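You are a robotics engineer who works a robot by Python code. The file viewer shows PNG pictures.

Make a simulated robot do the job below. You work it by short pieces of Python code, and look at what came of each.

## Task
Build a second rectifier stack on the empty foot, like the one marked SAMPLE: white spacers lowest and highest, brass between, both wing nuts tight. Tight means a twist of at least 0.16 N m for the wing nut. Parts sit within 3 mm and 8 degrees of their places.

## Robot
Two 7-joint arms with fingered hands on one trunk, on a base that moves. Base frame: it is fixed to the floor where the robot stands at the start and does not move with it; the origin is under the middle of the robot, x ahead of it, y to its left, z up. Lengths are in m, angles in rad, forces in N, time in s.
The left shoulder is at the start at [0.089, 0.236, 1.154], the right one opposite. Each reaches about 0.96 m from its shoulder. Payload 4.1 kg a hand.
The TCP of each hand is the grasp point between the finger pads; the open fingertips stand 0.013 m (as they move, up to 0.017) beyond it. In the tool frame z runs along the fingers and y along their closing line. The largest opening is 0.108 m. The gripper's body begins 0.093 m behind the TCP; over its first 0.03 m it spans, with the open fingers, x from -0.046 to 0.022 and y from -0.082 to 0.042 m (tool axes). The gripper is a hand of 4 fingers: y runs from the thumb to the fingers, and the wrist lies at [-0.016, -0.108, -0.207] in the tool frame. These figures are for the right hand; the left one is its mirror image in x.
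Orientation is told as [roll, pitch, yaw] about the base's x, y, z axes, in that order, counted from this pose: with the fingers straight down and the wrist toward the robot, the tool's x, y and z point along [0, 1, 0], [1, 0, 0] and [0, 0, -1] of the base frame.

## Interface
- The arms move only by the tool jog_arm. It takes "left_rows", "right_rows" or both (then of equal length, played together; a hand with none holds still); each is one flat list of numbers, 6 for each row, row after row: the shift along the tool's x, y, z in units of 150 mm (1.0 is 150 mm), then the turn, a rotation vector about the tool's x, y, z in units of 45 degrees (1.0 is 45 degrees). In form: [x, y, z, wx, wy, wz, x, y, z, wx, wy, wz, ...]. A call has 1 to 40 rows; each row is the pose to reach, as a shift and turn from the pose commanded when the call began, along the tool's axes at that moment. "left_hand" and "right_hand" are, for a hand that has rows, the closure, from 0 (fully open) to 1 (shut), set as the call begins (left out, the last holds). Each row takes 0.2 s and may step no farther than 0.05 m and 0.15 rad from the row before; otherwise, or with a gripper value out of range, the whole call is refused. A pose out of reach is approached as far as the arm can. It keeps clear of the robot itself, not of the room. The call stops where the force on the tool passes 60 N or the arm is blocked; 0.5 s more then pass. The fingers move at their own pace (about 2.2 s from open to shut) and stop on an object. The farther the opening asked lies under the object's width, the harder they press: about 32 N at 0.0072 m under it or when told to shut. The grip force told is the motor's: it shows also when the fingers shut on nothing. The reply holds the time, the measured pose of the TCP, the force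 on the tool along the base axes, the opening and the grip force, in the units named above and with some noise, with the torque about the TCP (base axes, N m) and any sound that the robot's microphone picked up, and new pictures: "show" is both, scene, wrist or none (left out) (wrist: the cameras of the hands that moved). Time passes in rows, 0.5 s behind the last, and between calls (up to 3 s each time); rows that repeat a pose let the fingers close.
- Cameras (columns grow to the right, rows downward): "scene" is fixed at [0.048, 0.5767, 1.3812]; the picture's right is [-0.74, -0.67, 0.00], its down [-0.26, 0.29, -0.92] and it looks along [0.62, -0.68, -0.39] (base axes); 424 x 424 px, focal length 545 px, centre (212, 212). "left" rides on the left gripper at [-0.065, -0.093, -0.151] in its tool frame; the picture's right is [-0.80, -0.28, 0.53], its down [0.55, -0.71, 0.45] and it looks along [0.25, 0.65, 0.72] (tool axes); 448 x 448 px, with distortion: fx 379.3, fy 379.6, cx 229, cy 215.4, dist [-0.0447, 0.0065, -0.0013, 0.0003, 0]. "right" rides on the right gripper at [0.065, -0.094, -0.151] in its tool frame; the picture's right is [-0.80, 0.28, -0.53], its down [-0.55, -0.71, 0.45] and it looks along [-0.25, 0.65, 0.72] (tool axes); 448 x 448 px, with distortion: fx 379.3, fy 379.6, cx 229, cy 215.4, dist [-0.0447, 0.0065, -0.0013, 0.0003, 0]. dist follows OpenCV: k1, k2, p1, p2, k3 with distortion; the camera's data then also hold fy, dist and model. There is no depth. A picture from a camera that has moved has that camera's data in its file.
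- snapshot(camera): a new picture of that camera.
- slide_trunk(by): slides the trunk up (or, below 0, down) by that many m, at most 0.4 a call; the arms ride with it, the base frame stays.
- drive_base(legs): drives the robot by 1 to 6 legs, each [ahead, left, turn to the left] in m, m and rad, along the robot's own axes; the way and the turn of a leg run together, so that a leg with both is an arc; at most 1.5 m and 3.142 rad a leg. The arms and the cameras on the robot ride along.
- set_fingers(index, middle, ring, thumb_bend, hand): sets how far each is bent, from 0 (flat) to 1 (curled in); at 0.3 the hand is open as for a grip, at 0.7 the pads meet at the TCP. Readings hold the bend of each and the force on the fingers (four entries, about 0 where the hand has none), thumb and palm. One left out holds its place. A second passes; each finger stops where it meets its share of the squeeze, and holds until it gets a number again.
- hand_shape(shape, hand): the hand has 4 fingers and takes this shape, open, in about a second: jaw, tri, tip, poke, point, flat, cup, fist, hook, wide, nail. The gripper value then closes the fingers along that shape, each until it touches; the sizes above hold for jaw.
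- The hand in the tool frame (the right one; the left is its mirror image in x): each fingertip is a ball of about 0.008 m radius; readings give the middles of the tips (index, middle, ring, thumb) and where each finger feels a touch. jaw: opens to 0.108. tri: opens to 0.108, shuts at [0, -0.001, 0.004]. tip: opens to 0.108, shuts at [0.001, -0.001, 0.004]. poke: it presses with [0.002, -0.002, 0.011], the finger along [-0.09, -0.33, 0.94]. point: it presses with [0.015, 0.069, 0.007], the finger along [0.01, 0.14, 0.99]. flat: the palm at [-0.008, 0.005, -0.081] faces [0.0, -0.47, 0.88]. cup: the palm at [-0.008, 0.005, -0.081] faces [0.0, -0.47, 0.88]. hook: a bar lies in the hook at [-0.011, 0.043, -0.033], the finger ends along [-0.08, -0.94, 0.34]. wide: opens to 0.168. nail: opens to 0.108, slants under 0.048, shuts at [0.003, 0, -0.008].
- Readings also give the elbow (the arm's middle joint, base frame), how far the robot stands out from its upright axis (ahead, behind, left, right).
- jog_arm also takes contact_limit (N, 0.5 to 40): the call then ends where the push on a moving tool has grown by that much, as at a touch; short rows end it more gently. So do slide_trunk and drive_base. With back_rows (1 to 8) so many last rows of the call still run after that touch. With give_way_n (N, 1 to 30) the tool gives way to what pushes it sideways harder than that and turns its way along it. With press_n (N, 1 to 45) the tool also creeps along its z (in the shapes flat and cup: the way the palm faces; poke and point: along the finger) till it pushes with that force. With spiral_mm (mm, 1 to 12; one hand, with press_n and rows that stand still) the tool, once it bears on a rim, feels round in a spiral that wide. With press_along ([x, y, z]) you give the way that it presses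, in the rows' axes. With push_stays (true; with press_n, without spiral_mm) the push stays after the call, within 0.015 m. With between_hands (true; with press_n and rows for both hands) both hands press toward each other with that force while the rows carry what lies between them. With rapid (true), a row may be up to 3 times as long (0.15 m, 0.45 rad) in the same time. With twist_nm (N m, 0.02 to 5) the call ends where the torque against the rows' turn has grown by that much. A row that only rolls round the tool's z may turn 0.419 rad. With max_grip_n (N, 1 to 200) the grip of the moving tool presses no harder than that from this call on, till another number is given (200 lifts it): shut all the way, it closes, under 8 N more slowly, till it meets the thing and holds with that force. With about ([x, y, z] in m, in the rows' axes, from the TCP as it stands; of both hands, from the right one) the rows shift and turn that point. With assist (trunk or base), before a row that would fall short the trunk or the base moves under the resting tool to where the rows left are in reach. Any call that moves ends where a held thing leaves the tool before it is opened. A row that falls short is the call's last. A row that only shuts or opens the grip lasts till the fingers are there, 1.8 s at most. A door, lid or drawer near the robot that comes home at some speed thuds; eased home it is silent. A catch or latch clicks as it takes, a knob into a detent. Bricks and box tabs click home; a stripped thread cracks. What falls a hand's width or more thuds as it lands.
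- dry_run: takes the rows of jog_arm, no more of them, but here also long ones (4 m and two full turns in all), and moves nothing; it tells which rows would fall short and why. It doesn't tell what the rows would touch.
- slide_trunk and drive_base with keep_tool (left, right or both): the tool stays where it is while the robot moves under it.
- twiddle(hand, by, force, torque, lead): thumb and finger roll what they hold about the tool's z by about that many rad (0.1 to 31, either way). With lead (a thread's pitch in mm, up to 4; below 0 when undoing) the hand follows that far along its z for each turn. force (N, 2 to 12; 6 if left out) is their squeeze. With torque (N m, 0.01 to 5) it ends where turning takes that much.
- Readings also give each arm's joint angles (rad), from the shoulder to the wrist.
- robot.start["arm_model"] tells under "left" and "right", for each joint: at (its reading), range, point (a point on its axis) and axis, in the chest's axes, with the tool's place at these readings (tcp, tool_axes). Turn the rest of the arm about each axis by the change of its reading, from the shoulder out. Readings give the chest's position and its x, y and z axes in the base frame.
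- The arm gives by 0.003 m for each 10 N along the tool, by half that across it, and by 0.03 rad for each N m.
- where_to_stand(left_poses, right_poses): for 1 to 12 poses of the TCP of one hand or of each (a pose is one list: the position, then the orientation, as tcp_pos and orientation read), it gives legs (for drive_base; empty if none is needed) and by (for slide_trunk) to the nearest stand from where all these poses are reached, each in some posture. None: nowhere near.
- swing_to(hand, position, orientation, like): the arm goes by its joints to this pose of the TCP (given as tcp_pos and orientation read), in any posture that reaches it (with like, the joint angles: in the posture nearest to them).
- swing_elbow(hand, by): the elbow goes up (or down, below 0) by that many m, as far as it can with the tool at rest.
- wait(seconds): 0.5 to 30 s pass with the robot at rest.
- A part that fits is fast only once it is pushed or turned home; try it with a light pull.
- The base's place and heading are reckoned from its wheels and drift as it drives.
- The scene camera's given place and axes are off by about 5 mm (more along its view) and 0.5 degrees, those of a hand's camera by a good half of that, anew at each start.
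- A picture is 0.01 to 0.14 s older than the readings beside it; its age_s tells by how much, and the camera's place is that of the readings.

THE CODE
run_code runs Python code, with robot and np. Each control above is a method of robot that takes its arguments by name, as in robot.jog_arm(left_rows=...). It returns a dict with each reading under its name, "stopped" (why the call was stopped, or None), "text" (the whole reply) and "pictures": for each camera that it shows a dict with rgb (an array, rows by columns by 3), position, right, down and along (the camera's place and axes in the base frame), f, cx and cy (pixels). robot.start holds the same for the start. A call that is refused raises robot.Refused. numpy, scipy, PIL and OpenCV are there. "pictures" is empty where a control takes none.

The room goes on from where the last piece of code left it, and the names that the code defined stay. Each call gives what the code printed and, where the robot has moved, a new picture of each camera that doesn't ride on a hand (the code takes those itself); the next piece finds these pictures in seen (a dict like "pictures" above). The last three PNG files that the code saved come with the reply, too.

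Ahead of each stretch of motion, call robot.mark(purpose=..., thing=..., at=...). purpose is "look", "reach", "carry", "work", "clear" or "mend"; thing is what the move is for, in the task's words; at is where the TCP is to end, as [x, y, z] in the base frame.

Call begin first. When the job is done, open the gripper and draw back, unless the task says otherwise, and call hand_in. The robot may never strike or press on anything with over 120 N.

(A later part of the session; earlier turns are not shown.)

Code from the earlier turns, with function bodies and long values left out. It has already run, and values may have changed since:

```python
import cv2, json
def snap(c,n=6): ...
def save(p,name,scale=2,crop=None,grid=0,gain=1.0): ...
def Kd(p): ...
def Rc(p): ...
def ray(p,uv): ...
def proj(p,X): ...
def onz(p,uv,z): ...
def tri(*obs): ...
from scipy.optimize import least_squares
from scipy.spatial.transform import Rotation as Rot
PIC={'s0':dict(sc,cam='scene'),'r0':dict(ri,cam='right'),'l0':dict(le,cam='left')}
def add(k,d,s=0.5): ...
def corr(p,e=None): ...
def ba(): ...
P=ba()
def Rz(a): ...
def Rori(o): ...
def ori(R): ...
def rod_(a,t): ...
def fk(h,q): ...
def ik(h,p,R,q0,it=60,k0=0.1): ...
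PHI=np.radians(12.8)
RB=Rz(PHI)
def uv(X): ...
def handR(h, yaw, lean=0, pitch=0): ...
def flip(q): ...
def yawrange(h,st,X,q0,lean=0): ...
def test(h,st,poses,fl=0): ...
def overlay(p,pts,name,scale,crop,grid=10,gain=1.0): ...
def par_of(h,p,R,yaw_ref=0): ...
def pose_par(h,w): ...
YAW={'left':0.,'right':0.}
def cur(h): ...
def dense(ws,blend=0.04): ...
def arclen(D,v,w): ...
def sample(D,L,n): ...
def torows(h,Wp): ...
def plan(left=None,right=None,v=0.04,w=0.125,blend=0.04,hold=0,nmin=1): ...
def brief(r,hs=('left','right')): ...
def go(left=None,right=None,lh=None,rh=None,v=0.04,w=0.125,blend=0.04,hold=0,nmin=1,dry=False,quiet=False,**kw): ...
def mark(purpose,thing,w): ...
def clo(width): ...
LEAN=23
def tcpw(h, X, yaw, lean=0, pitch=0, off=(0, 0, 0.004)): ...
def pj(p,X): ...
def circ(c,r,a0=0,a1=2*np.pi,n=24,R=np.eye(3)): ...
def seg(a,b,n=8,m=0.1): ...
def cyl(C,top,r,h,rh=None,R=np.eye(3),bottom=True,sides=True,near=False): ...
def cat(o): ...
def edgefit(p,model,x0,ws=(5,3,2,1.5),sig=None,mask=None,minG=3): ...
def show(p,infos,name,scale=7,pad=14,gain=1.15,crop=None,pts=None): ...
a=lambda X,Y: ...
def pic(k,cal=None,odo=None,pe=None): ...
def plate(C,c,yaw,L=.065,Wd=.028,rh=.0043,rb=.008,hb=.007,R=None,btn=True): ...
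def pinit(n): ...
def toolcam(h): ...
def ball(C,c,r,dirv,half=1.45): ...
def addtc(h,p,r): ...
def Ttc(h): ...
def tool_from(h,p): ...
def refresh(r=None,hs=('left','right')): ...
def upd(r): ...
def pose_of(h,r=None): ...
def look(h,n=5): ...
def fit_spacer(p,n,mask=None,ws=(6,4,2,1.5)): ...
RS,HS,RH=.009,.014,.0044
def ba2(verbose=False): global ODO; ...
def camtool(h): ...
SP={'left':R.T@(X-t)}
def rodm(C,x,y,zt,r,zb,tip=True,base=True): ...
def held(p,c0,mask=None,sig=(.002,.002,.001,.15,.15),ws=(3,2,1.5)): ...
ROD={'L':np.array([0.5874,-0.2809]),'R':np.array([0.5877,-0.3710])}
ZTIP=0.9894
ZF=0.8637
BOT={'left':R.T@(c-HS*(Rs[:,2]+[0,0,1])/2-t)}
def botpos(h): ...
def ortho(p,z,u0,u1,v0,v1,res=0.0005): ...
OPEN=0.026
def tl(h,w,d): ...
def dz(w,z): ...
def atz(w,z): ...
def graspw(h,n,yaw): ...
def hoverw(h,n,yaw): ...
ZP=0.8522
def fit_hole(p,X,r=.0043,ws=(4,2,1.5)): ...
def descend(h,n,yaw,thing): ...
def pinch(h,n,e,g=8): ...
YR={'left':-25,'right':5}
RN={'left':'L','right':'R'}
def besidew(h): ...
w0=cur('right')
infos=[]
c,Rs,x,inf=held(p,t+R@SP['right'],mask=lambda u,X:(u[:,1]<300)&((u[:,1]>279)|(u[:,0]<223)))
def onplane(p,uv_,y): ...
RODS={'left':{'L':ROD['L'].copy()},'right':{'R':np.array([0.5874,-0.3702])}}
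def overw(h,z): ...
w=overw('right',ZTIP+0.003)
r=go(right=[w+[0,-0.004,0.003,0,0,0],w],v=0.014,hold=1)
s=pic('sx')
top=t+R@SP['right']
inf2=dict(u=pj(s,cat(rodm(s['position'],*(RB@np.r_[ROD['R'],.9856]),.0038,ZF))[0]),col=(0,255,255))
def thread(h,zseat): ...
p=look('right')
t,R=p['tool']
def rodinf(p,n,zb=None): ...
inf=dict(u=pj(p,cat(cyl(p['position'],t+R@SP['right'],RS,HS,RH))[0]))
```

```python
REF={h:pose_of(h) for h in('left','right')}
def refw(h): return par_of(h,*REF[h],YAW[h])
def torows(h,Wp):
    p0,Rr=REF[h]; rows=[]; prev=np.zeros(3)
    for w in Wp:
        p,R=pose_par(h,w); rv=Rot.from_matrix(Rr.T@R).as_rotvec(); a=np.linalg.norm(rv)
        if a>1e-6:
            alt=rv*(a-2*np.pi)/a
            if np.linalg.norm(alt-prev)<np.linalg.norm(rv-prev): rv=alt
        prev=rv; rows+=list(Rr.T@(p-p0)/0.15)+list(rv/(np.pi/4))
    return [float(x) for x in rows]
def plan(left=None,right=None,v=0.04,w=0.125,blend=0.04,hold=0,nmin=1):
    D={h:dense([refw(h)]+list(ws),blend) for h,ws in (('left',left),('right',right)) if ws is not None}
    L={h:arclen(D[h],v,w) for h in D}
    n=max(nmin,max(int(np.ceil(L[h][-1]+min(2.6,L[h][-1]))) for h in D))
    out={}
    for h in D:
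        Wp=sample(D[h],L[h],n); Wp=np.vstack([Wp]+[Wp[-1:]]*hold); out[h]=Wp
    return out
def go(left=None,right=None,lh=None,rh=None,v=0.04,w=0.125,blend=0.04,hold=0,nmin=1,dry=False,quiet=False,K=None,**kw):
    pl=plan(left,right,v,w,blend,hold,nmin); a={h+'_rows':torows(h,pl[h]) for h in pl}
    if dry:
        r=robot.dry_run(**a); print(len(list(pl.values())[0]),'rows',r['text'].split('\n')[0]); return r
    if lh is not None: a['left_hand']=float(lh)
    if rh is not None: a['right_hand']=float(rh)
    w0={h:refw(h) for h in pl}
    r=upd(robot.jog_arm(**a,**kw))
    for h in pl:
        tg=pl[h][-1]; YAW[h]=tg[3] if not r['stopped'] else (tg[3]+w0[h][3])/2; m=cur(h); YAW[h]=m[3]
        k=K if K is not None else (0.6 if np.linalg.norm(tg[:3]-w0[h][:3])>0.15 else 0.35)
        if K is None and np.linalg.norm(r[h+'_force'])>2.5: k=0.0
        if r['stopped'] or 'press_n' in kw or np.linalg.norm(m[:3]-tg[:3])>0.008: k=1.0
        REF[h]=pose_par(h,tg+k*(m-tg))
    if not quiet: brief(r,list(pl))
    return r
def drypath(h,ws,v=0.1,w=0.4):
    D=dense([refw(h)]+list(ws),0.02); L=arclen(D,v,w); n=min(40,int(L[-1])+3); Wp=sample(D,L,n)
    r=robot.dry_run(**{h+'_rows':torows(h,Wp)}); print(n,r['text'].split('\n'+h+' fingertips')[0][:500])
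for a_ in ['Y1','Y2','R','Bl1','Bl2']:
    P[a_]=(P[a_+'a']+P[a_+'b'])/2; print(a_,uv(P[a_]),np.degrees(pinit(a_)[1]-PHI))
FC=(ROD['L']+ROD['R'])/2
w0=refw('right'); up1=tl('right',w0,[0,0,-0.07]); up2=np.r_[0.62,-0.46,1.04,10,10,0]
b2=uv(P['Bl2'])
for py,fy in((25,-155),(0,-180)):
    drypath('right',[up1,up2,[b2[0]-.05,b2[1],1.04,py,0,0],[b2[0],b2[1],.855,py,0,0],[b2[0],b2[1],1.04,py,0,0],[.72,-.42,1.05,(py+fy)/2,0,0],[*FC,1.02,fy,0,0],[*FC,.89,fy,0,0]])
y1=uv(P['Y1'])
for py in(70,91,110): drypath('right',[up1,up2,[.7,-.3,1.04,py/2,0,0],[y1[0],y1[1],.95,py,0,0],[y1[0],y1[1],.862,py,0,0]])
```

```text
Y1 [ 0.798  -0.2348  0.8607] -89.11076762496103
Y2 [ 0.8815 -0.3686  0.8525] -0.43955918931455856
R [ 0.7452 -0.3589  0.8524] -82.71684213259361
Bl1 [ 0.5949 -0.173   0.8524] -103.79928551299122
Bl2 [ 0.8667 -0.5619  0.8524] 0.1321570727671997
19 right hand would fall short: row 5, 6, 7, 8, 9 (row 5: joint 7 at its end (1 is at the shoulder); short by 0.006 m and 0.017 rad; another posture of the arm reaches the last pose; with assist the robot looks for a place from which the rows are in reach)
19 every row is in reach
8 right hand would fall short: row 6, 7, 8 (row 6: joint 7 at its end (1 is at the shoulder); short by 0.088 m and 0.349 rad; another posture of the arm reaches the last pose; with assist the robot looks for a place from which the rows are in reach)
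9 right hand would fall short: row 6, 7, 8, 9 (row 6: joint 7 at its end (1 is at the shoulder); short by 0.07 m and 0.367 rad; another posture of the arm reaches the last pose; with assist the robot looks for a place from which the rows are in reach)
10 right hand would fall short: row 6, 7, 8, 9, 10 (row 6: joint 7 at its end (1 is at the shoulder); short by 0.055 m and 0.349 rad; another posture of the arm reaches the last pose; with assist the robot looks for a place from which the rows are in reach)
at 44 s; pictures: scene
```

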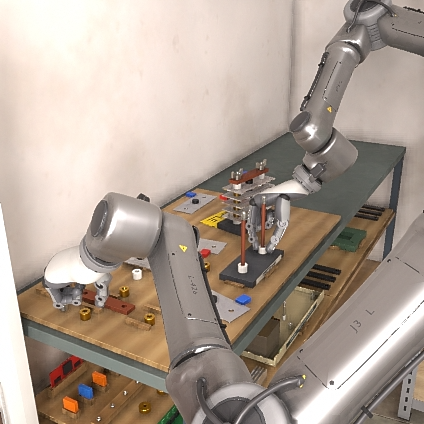

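```python
w0=refw('right'); hv=np.r_[b2[0]-.035,b2[1]-.003,0.935,12,0,0]
mark('clear','white spacer',tl('right',w0,[0,0,-0.07]))
r=go(right=[w0],rh=clo(OPEN),hold=1,quiet=True)
mark('reach','blue plate',hv)
r=go(right=[tl('right',w0,[0,0,-0.08]),np.r_[0.60,-0.44,1.045,8,12,0],np.r_[0.82,-0.555,1.045,12,0,0],hv],v=0.042)
r=upd(robot.hand_shape(shape='nail',hand='right')); brief(r,['right']); print(r['right_fingertips'])
p=look('right')
def fit_plate(p,n,z=None,mask=None,ws=(6,4,2,1.5)):
    c,y=pinit(n); z=c[2] if z is None else z
    x,inf=edgefit(p,lambda x:plate(p['position'],np.r_[x[:2],z],x[2],.066,.028,.0043,.0085,.0082),np.r_[c[:2],y],ws=ws,mask=mask)
    print(n,'moved',(x[:2]-c[:2])*1000,np.degrees(x[2]-y),'med',inf['med'],inf['n']); return np.r_[x[:2],z],x[2],inf
c,y,inf=fit_plate(p,'Bl2'); print(uv(c))
show(p,[inf],'a.png',2.4,crop=(0,0,448,448))
save(snap('scene',4),'b.png',4,(110,60,330,300))
```

```text
t 49.6 stopped None
  right [ 0.8311 -0.5673  0.9369 11.7998  0.1311  0.0947] F [0.1, -0.1, 0.1] T [0.01, 0.01, -0.02] w 0.0251 g 0.1 q [1.642, 1.044, -2.042, 1.304, -1.349, 0.419, -2.768]
t 50.5 stopped None
  right [ 0.831  -0.5673  0.9369 11.7851  0.1322  0.1272] F [-0.2, -0.6, 0.3] T [0.0, 0.01, -0.02] w 0.1036 g 0.1 q [1.644, 1.044, -2.042, 1.304, -1.351, 0.419, -2.768]
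[[0.0001, 0.0563, 0.0053], [-0.0087, -0.0042, -0.0507], [-0.0271, -0.0078, -0.0596], [-0.0069, -0.0616, 0.0022]]
Bl2 moved [ 0.2055 -1.9642] 0.08334040707851513 med 0.16934161507705026 117
[ 0.8664 -0.5638  0.8524]
at 50 s; pictures: scene, a.png, b.png
```

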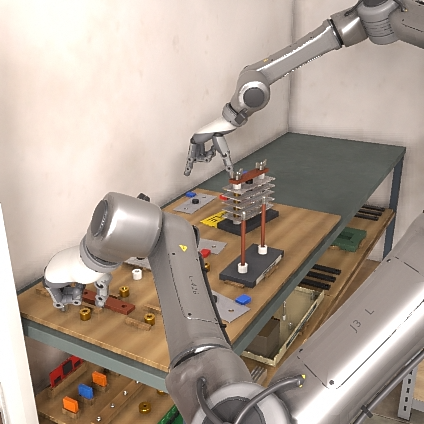

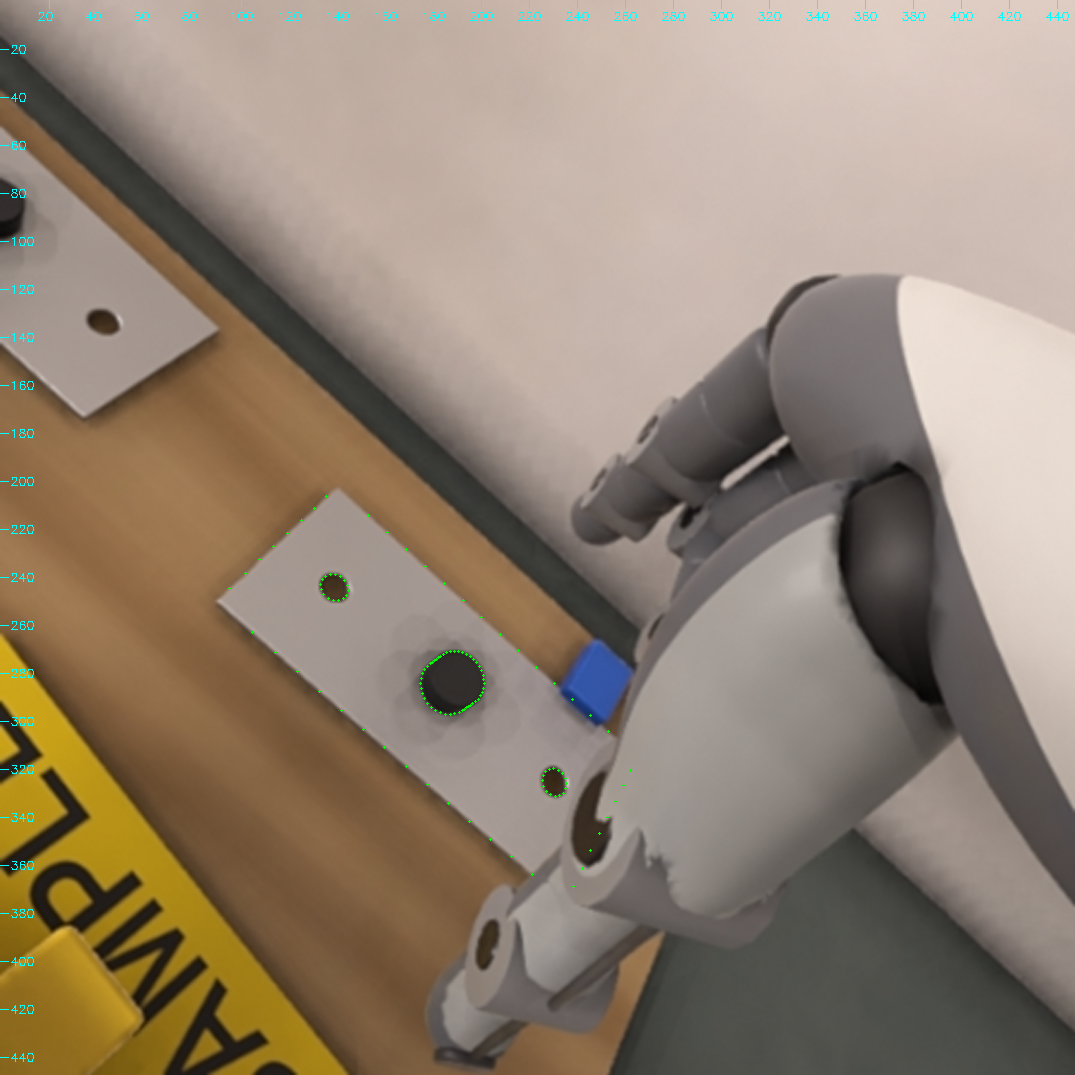

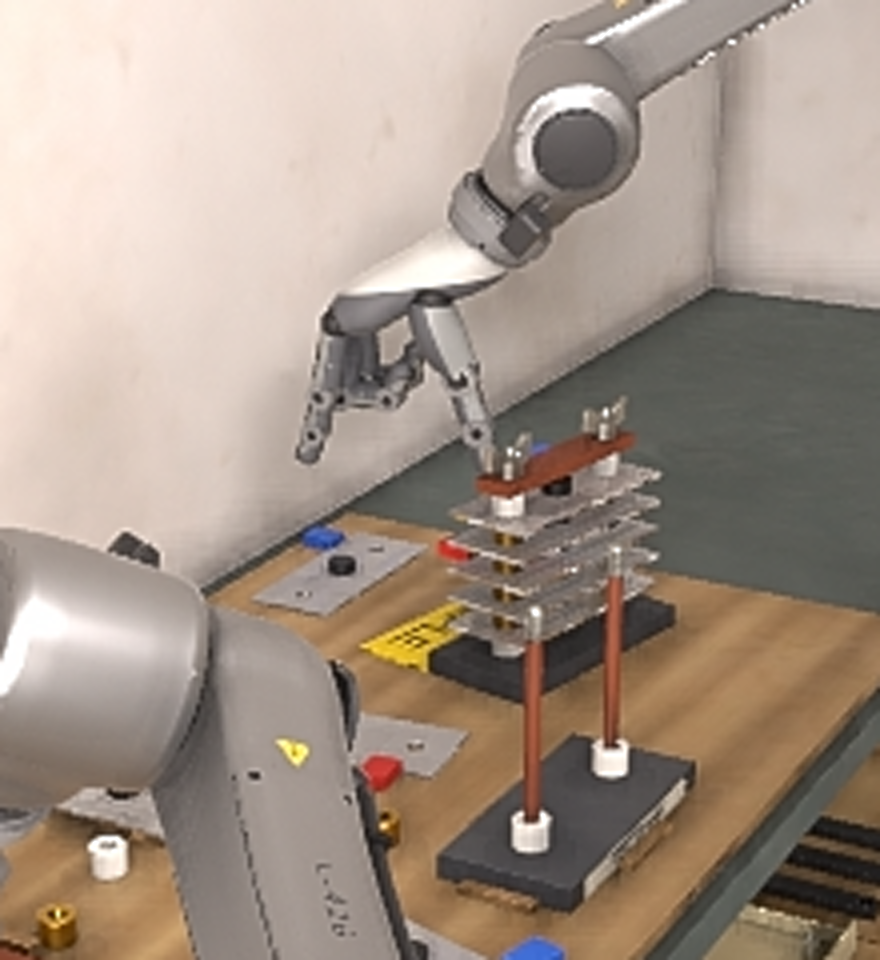

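```python
PL={'Bl2':(c,y)}
P['Bl2a'],P['Bl2b']=c+Rz(y)@[0,.045,0],c-Rz(y)@[0,.045,0]
w=tcpw('right',np.r_[uv(c)[:2],ZP+0.024],12,0,0,(0.002,-0.001,0))
mark('reach','blue plate',atz(w,0.854))
r=go(right=[dz(w,0.025),w],rh=clo(0.028),v=0.012,hold=1); print(w,r['right_fingertips'])
p=look('right'); c,y,inf=fit_plate(p,'Bl2'); print(uv(c))
t,R=p['tool']
show(p,[inf],'a.png',4,crop=(110,170,370,430),pts={'i':t+R@r['right_fingertips'][0],'t':t+R@r['right_fingertips'][3]})
save(snap('scene',6),'b.png',10,(165,140,245,220))
```

```text
t 53.7 stopped None
  right [ 0.869  -0.5654  0.8758 12.1972 -0.3152 -0.0591] F [0.6, 0.5, -0.4] T [0.04, -0.01, 0.02] w 0.027 g 0.1 q [1.484, 0.918, -1.97, 1.073, -1.22, 0.391, -2.971]
[ 0.8678 -0.5656  0.8762 12.      0.      0.    ] [[0.0018, 0.022, -0.0067], [-0.0101, -0.0038, -0.0508], [-0.0271, -0.0078, -0.0596], [0.0002, -0.0223, -0.0091]]
Bl2 moved [-0.3353  0.7826] -0.0718793401317143 med 0.2771949376691193 95
[ 0.8663 -0.563   0.8524]
at 54 s; pictures: scene, a.png, b.png
```

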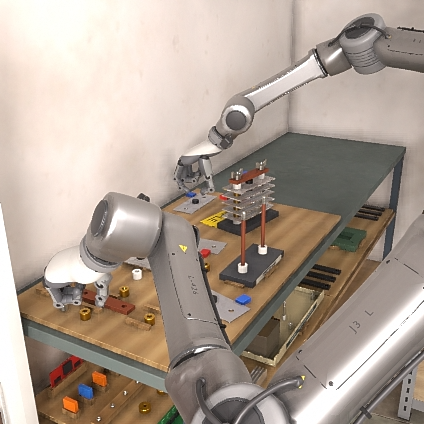

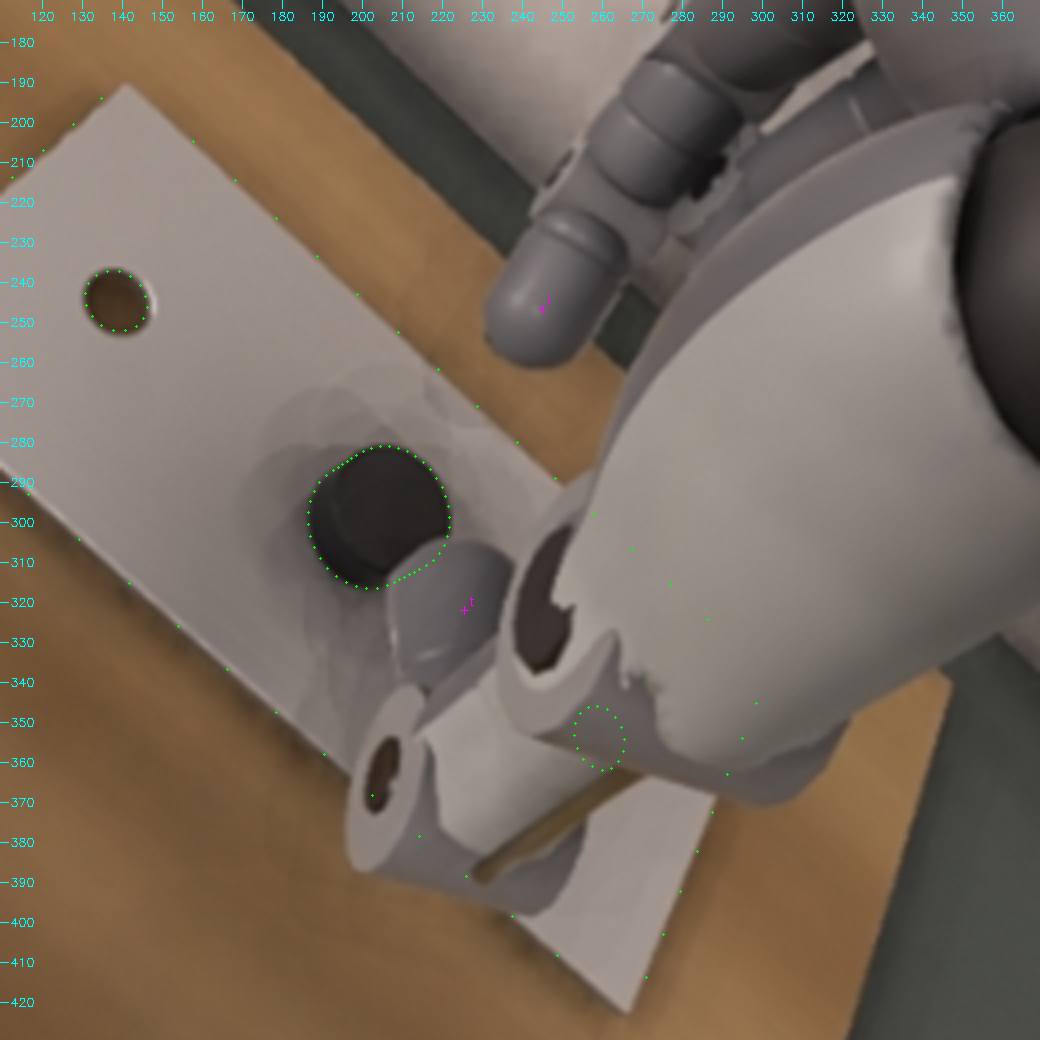

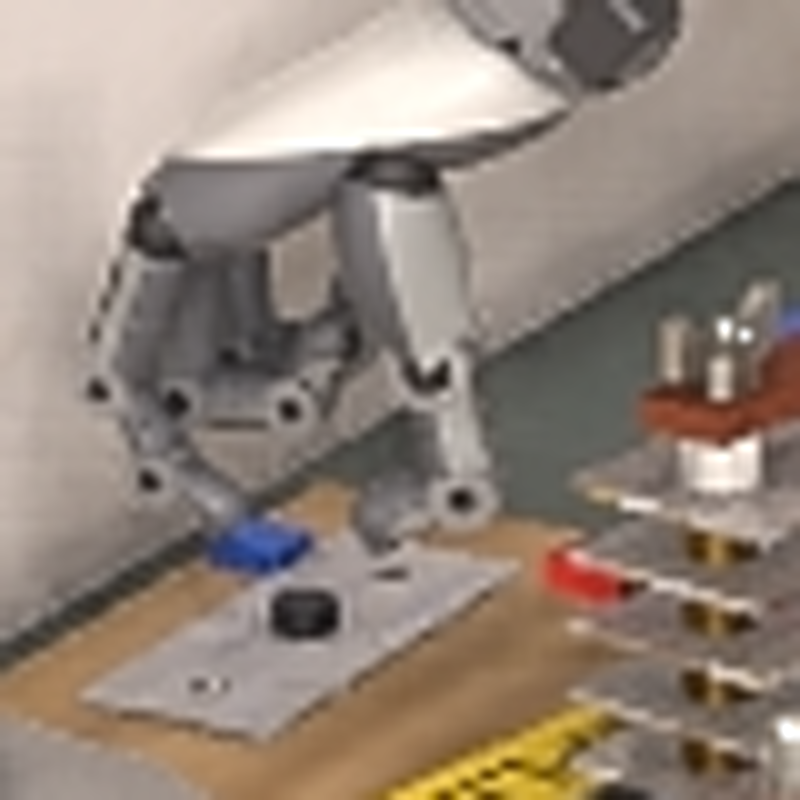

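```python
NOFF=np.array([0.0015,0,0])
w=tcpw('right',np.r_[uv(c)[:2],ZP+0.0065],12,0,0,NOFF)
r=go(right=[w],v=0.01); print(w)
w=refw('right')
r=go(right=[w],nmin=4,press_n=3); print(r['text'].split('right_tcp_pos')[0][:200]); print(r['right_fingertips'],r['right_finger forces'],r.get('right_touch'))
p=look('right'); c,y,inf=fit_plate(p,'Bl2'); t,R=p['tool']; print(uv(c),R.T@(c-t))
show(p,[inf],'a.png',6,crop=(150,200,320,370))
```

```text
t 55.0 stopped None
  right [ 0.8667 -0.5649  0.8595 12.1952 -0.1331 -0.0268] F [-0.6, -0.8, -1.0] T [0.0, 0.01, 0.0] w 0.027 g 0.1 q [1.461, 0.902, -1.974, 1.065, -1.232, 0.368, -2.957]
[ 0.8666 -0.5645  0.8587 12.      0.      0.    ]
t 56.3 stopped None
  right [ 0.8655 -0.5652  0.8543 12.2666 -0.2854 -0.1206] F [0.2, 0.1, 0.6] T [0.02, -0.01, -0.02] w 0.0271 g 0.1 q [1.449, 0.895, -1.97, 1.054, -1.232, 0.363, -2.964]
time: 56.3
left_tcp_pos: [0.7275, 0.1495, 0.8985]
left_orientation: [-0.398, 0.003, 0.575]
left_force: [0.7, -0.1, -0.6]
left_mean force: [-0.13, -0.1, -0.15]
left_torque: [0.0, -0.01, 0.0]
left_width
[[0.0018, 0.022, -0.0067], [-0.0101, -0.0038, -0.0508], [-0.0271, -0.0078, -0.0596], [0.0002, -0.0223, -0.0091]] [0.7, 0.1, 0.0, 0.0, 0.0, 0.1] [[0.0049, 0.0198, 0.0011], None, None, None]
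Bl2 moved [-0.428  -0.7138] 0.1896881050365379 med 0.30979419025764077 97
[ 0.8658 -0.5644  0.8524] [0.0007 0.0005 0.0019]
at 56 s; pictures: scene, a.png
```

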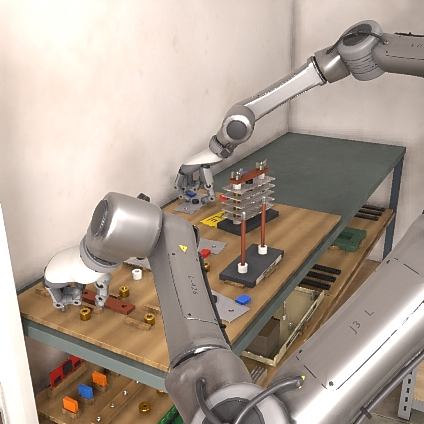

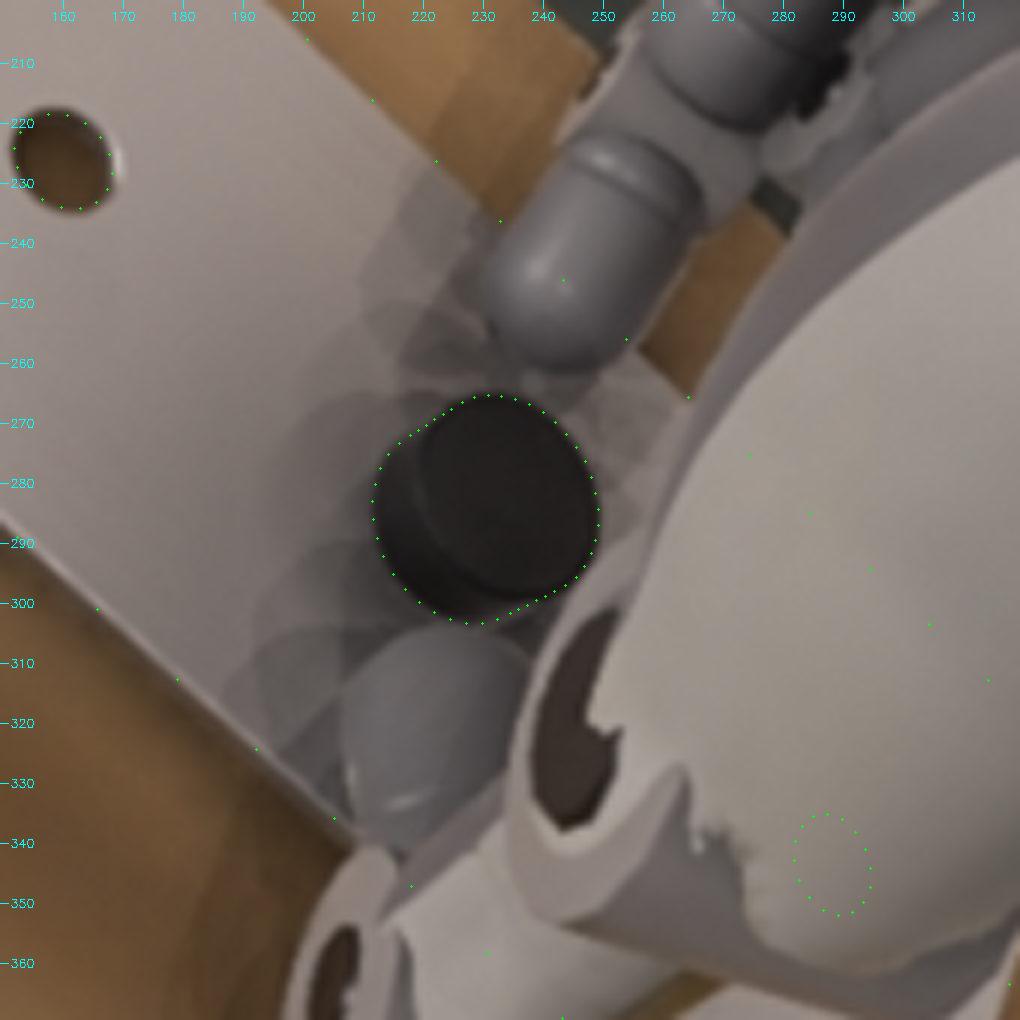

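```python
w=refw('right')
r=go(right=[w],nmin=5,rh=1.0,press_n=3,max_grip_n=8); print(r['right_fingertips'],r['right_finger forces'],r.get('right_touch'))
p=look('right'); c,y,inf=fit_plate(p,'Bl2'); t,R=p['tool']; print(uv(c),R.T@(c-t))
show(p,[inf],'a.png',4,crop=(120,160,380,420))
```

```text
t 58.8 stopped None
  right [ 0.8645 -0.5646  0.8529 12.2347 -0.1918 -0.2223] F [0.4, -0.1, 2.2] T [0.03, 0.03, -0.03] w 0.0134 g 8.1 q [1.449, 0.895, -1.97, 1.054, -1.234, 0.363, -2.96]
[[0.0022, 0.0151, -0.0074], [-0.0097, -0.0025, -0.0634], [-0.0286, -0.0047, -0.0699], [0.0012, -0.0144, -0.0092]] [7.8, 0.0, 0.0, 0.0, 6.6, 0.1] [[0.0012, 0.0107, -0.007], None, None, [0.0004, -0.0089, -0.0074]]
Bl2 moved [-2.197  -0.8825] 0.06565539566075274 med 0.6085327264409129 85
[ 0.8641 -0.5642  0.8524] [ 0.0005 -0.0003  0.0005]
at 59 s; pictures: scene, a.png
```

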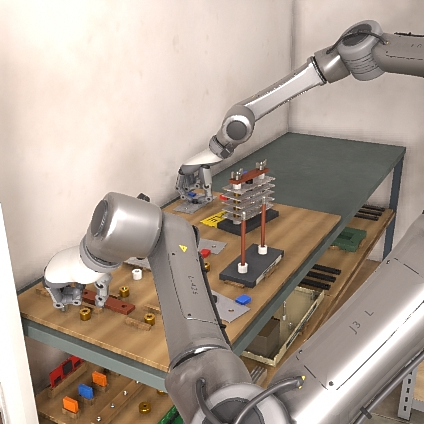

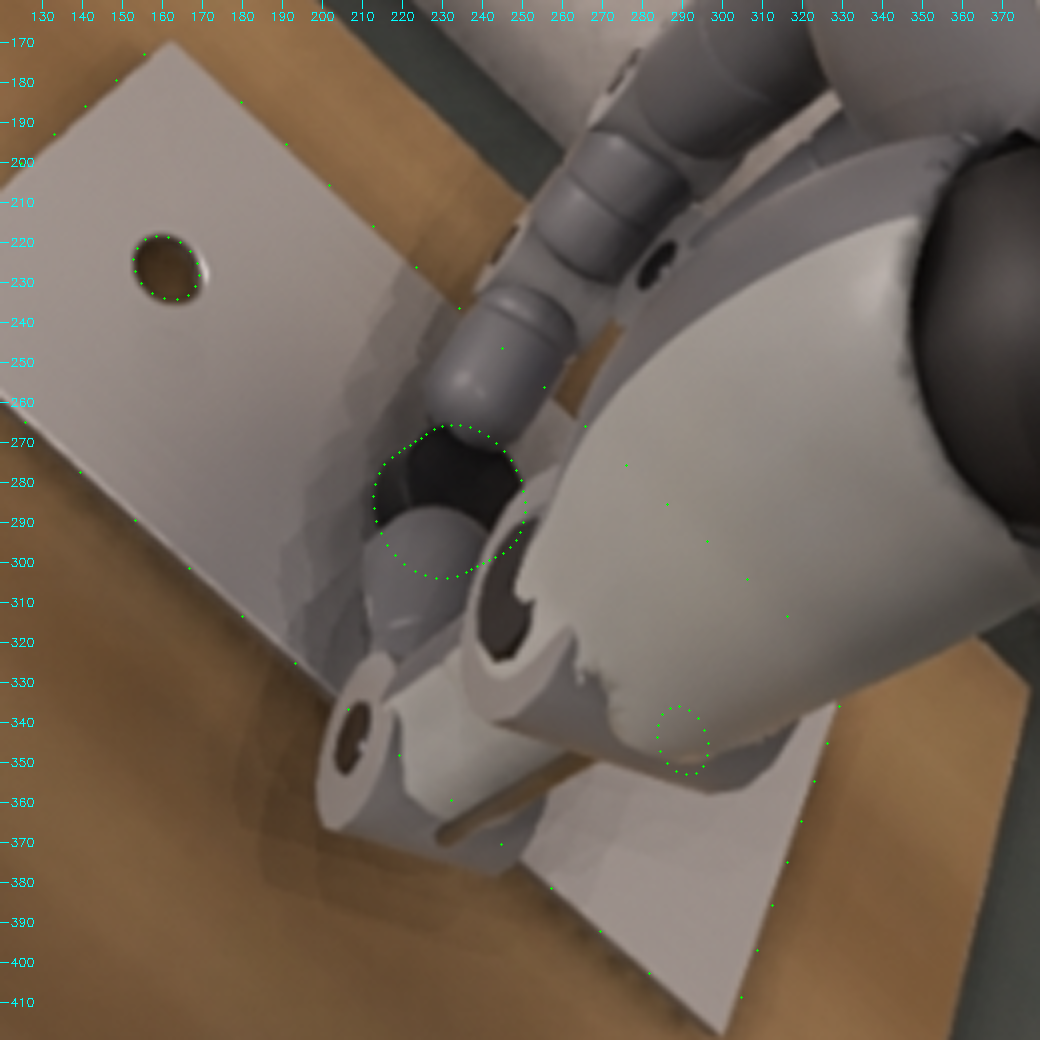

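```python
t0,R0_=pose_of('right'); PH=dict(c=R0_.T@(c-t0),R=R0_.T@Rz(y))
w=dz(refw('right'),0.03)
mark('carry','blue plate',np.r_[FC,0.90])
r=go(right=[w],v=0.008); print(r['right_fingertips'],r['right_finger forces'],r.get('right_touch'))
def fit_held_plate(p,PH,mask=None,ws=(8,5,3,2,1.5),sig=(.003,.003,.002,.15,.15,.15),dims=(.066,.028,.0044)):
    t,R=p['tool']; c0=t+R@PH['c']; Rp=R@PH['R']
    def RR(x): return Rp@Rot.from_rotvec(x[3:]).as_matrix()
    x,inf=edgefit(p,lambda x:plate(p['position'],c0+x[:3],0,*dims,R=RR(x),btn=False),np.zeros(6),ws=ws,sig=np.array(sig),mask=mask)
    Rn=RR(x); print('plate shift',x[:3]*1000,'rot',np.degrees(x[3:]),'normal',uv(Rn[:,2]),'med',round(inf['med'],2),inf['n'])
    return dict(c=R.T@(c0+x[:3]-t),R=R.T@Rn),inf
from matplotlib.path import Path
HP={'right':Path([(448,120),(370,105),(330,115),(290,165),(252,205),(222,250),(208,290),(206,320),(192,370),(250,386),(275,362),(325,358),(335,335),(380,315),(448,440)])}
HP['left']=Path([(458-a+2,b+6) for a,b in HP['right'].vertices])
mk=lambda h:(lambda u,X:~HP[h].contains_points(u))
p=look('right'); PH2,inf=fit_held_plate(p,PH,mk('right')); print(PH2['c'],PH['c'])
show(p,[inf],'a.png',3.4,crop=(60,130,380,448))
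save(snap('scene',6),'b.png',10,(165,140,245,220))
```

```text
t 60.7 stopped None
  right [ 0.8653 -0.5644  0.8818 12.297  -0.1877 -0.1121] F [0.7, 0.6, -0.7] T [0.0, 0.01, 0.01] w 0.0094 g 7.1 q [1.496, 0.927, -1.969, 1.094, -1.246, 0.4, -2.941]
[[0.0031, 0.014, -0.0064], [-0.0086, -0.0028, -0.0594], [-0.028, -0.0066, -0.0684], [0.0016, -0.0131, -0.0084]] [4.0, 0.1, 0.1, 0.0, 3.6, 0.0] [[0.0016, 0.0102, 0.0004], None, None, [0.0016, -0.0077, -0.0019]]
Traceback (most recent call last):
  File "code41", line 12, in <module>
    from matplotlib.path import Path
ModuleNotFoundError: No module named 'matplotlib'
at 61 s; pictures: scene
```

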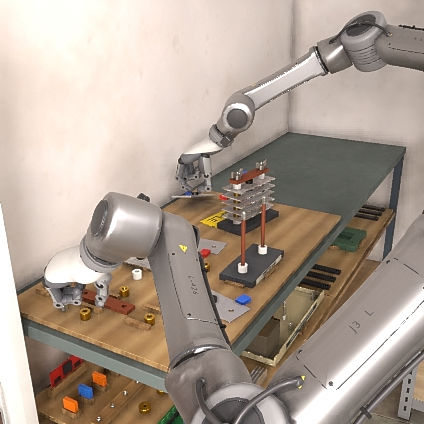

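```python
HP={'right':np.array([(448,120),(370,105),(330,115),(290,165),(252,205),(222,250),(208,290),(206,320),(192,370),(250,386),(275,362),(325,358),(335,335),(380,315),(448,440)],np.float32)}
HP['left']=np.array([(460-a,b+6) for a,b in HP['right']],np.float32)
mk=lambda h:(lambda u,X:np.array([cv2.pointPolygonTest(HP[h],(float(a),float(b)),False)<0 for a,b in u]))
p=look('right'); t,R=p['tool']
inf=dict(u=pj(p,cat(plate(p['position'],t+R@PH['c'],0,R=R@PH['R']))[0]))
show(p,[inf],'a.png',3.4,crop=(60,130,380,448))
save(snap('scene',6),'b.png',12,(160,150,240,220))
```

```text
at 61 s; pictures: a.png, b.png
```

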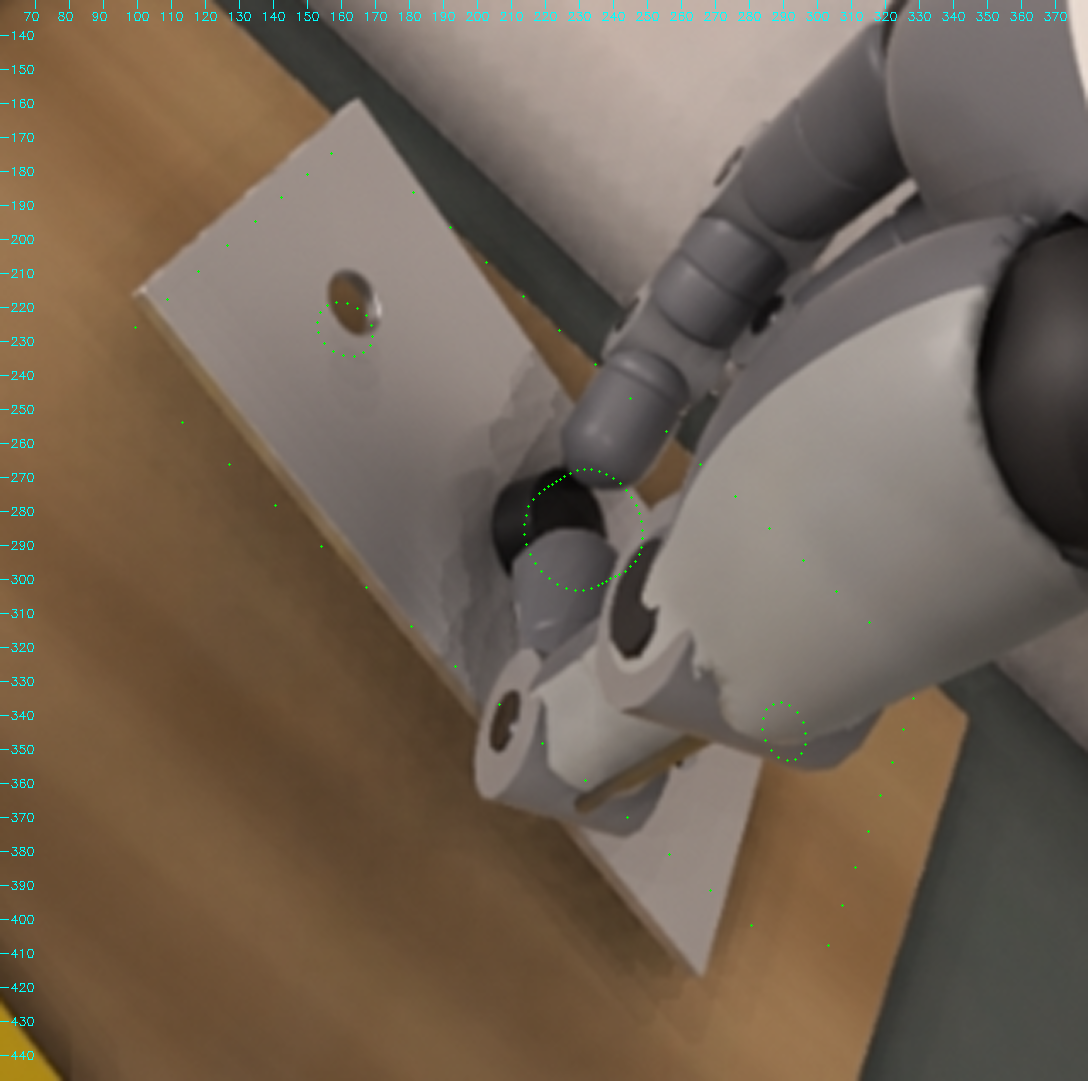

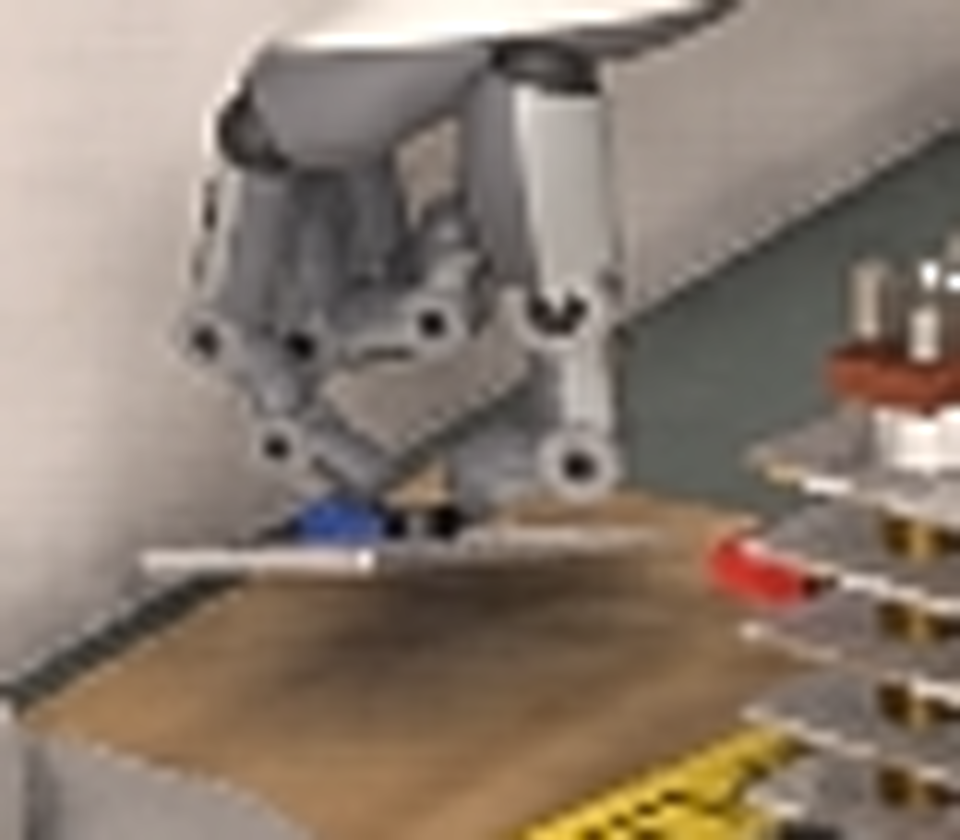

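```python
t,R=p['tool']
loc=np.array([[.028,.066,0],[-.028,.066,0],[-.028,-.066,0],[0,.045,0]]); uvs=np.array([(164.6,158.3),(98,215.5),(267,416),(162.7,218.3)])
def f(x):
    Rp=R@PH['R']@Rot.from_rotvec(x[3:]).as_matrix(); return np.r_[(pj(p,t+R@PH['c']+x[:3]+loc@Rp.T)-uvs).ravel(),x[:2]/.003]
x=least_squares(f,[0,0,-.005,.3,0,0]).x
PHg=dict(c=PH['c']+R.T@x[:3],R=PH['R']@Rot.from_rotvec(x[3:]).as_matrix())
PH2,inf=fit_held_plate(p,PHg,mk('right'),ws=(3,2,1.5)); print(PH2['c'],np.degrees(Rot.from_matrix(PH['R'].T@PH2['R']).as_rotvec()))
print([(t+R@(PH2['c']+PH2['R']@np.array([a*.028,b*.066,-.002])))[2].round(4) for a in(1,-1) for b in(1,-1)])
show(p,[inf],'a.png',3.4,crop=(60,130,380,448))
# tab size from the close view of the left camera
q=pic('l3'); a=lambda X,Y:(X/4+150-.5,Y/4-.5)
c1,y1_=pinit('Bl1')
for z in(.8565,.858,.8595):
    print(z,[ (Rz(-y1_)@(onz(q,a(*k),z)-c1)*1000)[:2].round(1) for k in((932,708),(1030,645),(1097,695),(1000,745))])
print([(Rz(-y1_)@(onz(q,a(*k),.8505)-c1)*1000)[:2].round(1) for k in((1094,715),(1002,770))])
```

```text
plate shift [-3.2532 -0.6992  2.736 ] rot [2.4431 2.1738 0.1189] normal [ 0.1617 -0.2925  0.9425] med 0.25 46
[ 0.0047 -0.0024  0.0051] [17.1493  9.3899  0.3748]
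[np.float64(0.8898), np.float64(0.851), np.float64(0.8987), np.float64(0.8598)]
0.8565 [array([ 25.2, -32.7]), array([ 50.6, -31.1]), array([ 50.3, -48. ]), array([ 28.1, -46.9])]
0.858 [array([ 24.1, -33.6]), array([ 49.3, -32.1]), array([ 49. , -48.9]), array([ 27. , -47.8])]
0.8595 [array([ 22.9, -34.6]), array([ 48. , -33.1]), array([ 47.7, -49.8]), array([ 25.8, -48.7])]
[array([ 51.3, -47.9]), array([ 28.6, -48.2])]
at 61 s; pictures: a.png
```

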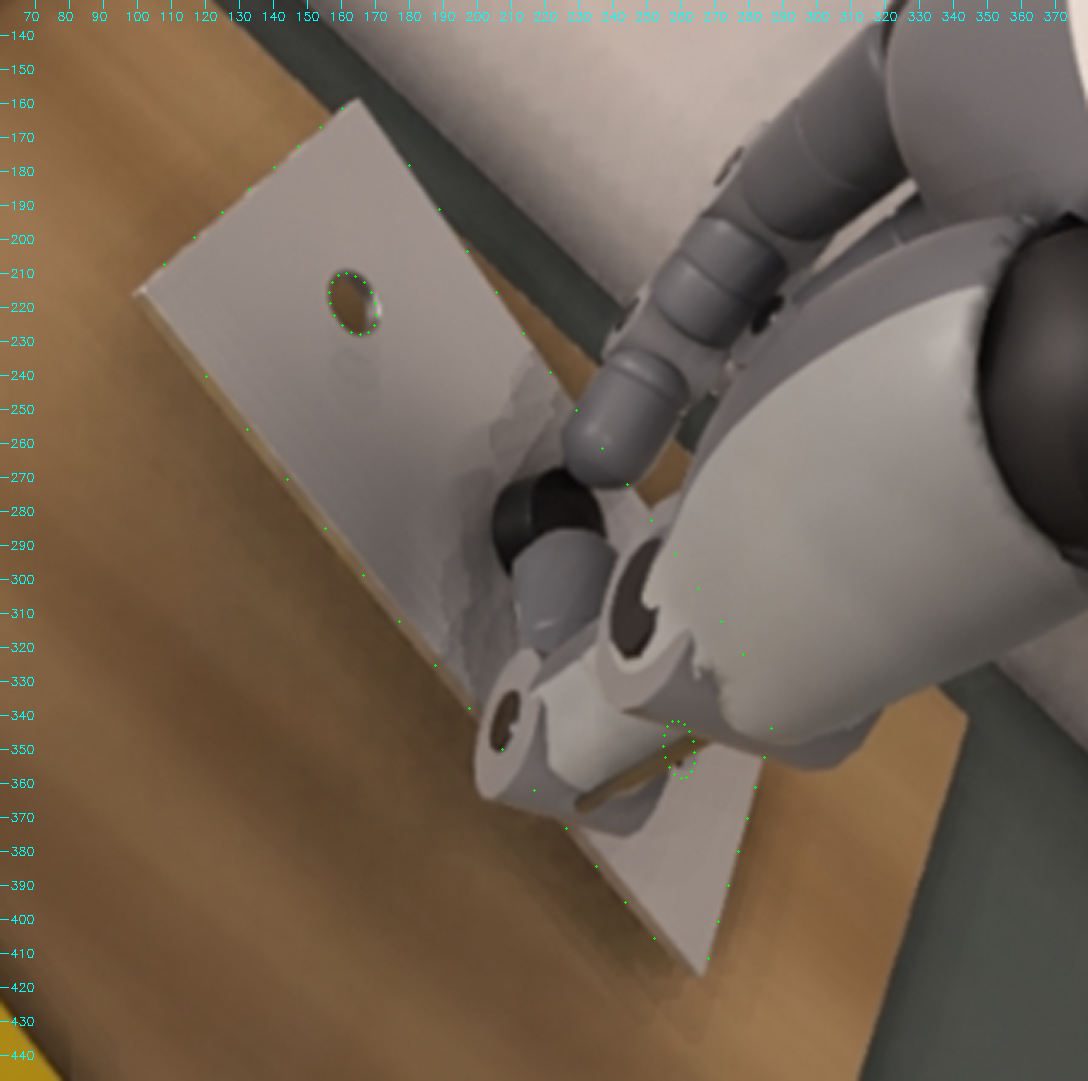

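```python
w=dz(refw('right'),-0.0235)
mark('mend','blue plate',w)
r=go(right=[w],v=0.006); print(r['right_finger forces'],r.get('right_touch'))
w=refw('right'); w[3]=0.3; w[2]+=0.003
r=go(right=[refw('right')],rh=clo(0.056),hold=1,quiet=True)
r=go(right=[w],hold=1); print(r['right_fingertips'],r['right_finger forces'])
p=look('right'); c,y,inf=fit_plate(p,'Bl2',mask=mk('right'),ws=(10,6,3,2,1.5)); t,R=p['tool']; print(uv(c),np.degrees(y-PHI),R.T@(c-t))
show(p,[inf],'a.png',3.4,crop=(60,130,380,448))
save(snap('scene',6),'b.png',12,(160,150,240,220))
```

```text
t 62.6 stopped None
  right [ 0.8657 -0.5642  0.8603 12.3567 -0.2357 -0.0581] F [-1.9, -1.0, 2.3] T [0.02, 0.02, 0.03] w 0.0085 g 7.7 q [1.452, 0.902, -1.955, 1.059, -1.244, 0.377, -2.958]
[6.5, 0.1, 0.0, 0.0, 8.0, 0.0] [[0.0035, 0.01, 0.0006], None, None, [0.0021, -0.008, 0.0005]]
t 65.8 stopped None
  right [ 0.865  -0.5641  0.8622  0.083   0.2514 -0.1492] F [-0.3, -0.3, -1.2] T [0.01, 0.0, 0.0] w 0.0559 g 0.2 q [1.574, 0.843, -2.138, 1.094, -1.456, 0.379, -2.426]
[[0.0002, 0.0364, -0.0037], [-0.0086, -0.0039, -0.0504], [-0.0268, -0.0064, -0.0604], [-0.0026, -0.0364, -0.0046]] [0.0, 0.0, 0.0, 0.1, 0.0, 0.1]
Bl2 moved [-2.1076  1.8135] 2.3017227411718926 med 0.3703122450116937 55
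[ 0.8648 -0.5616  0.8524] 2.5172202210175563 [ 0.0024 -0.0002  0.0098]
at 66 s; pictures: scene, a.png, b.png
```

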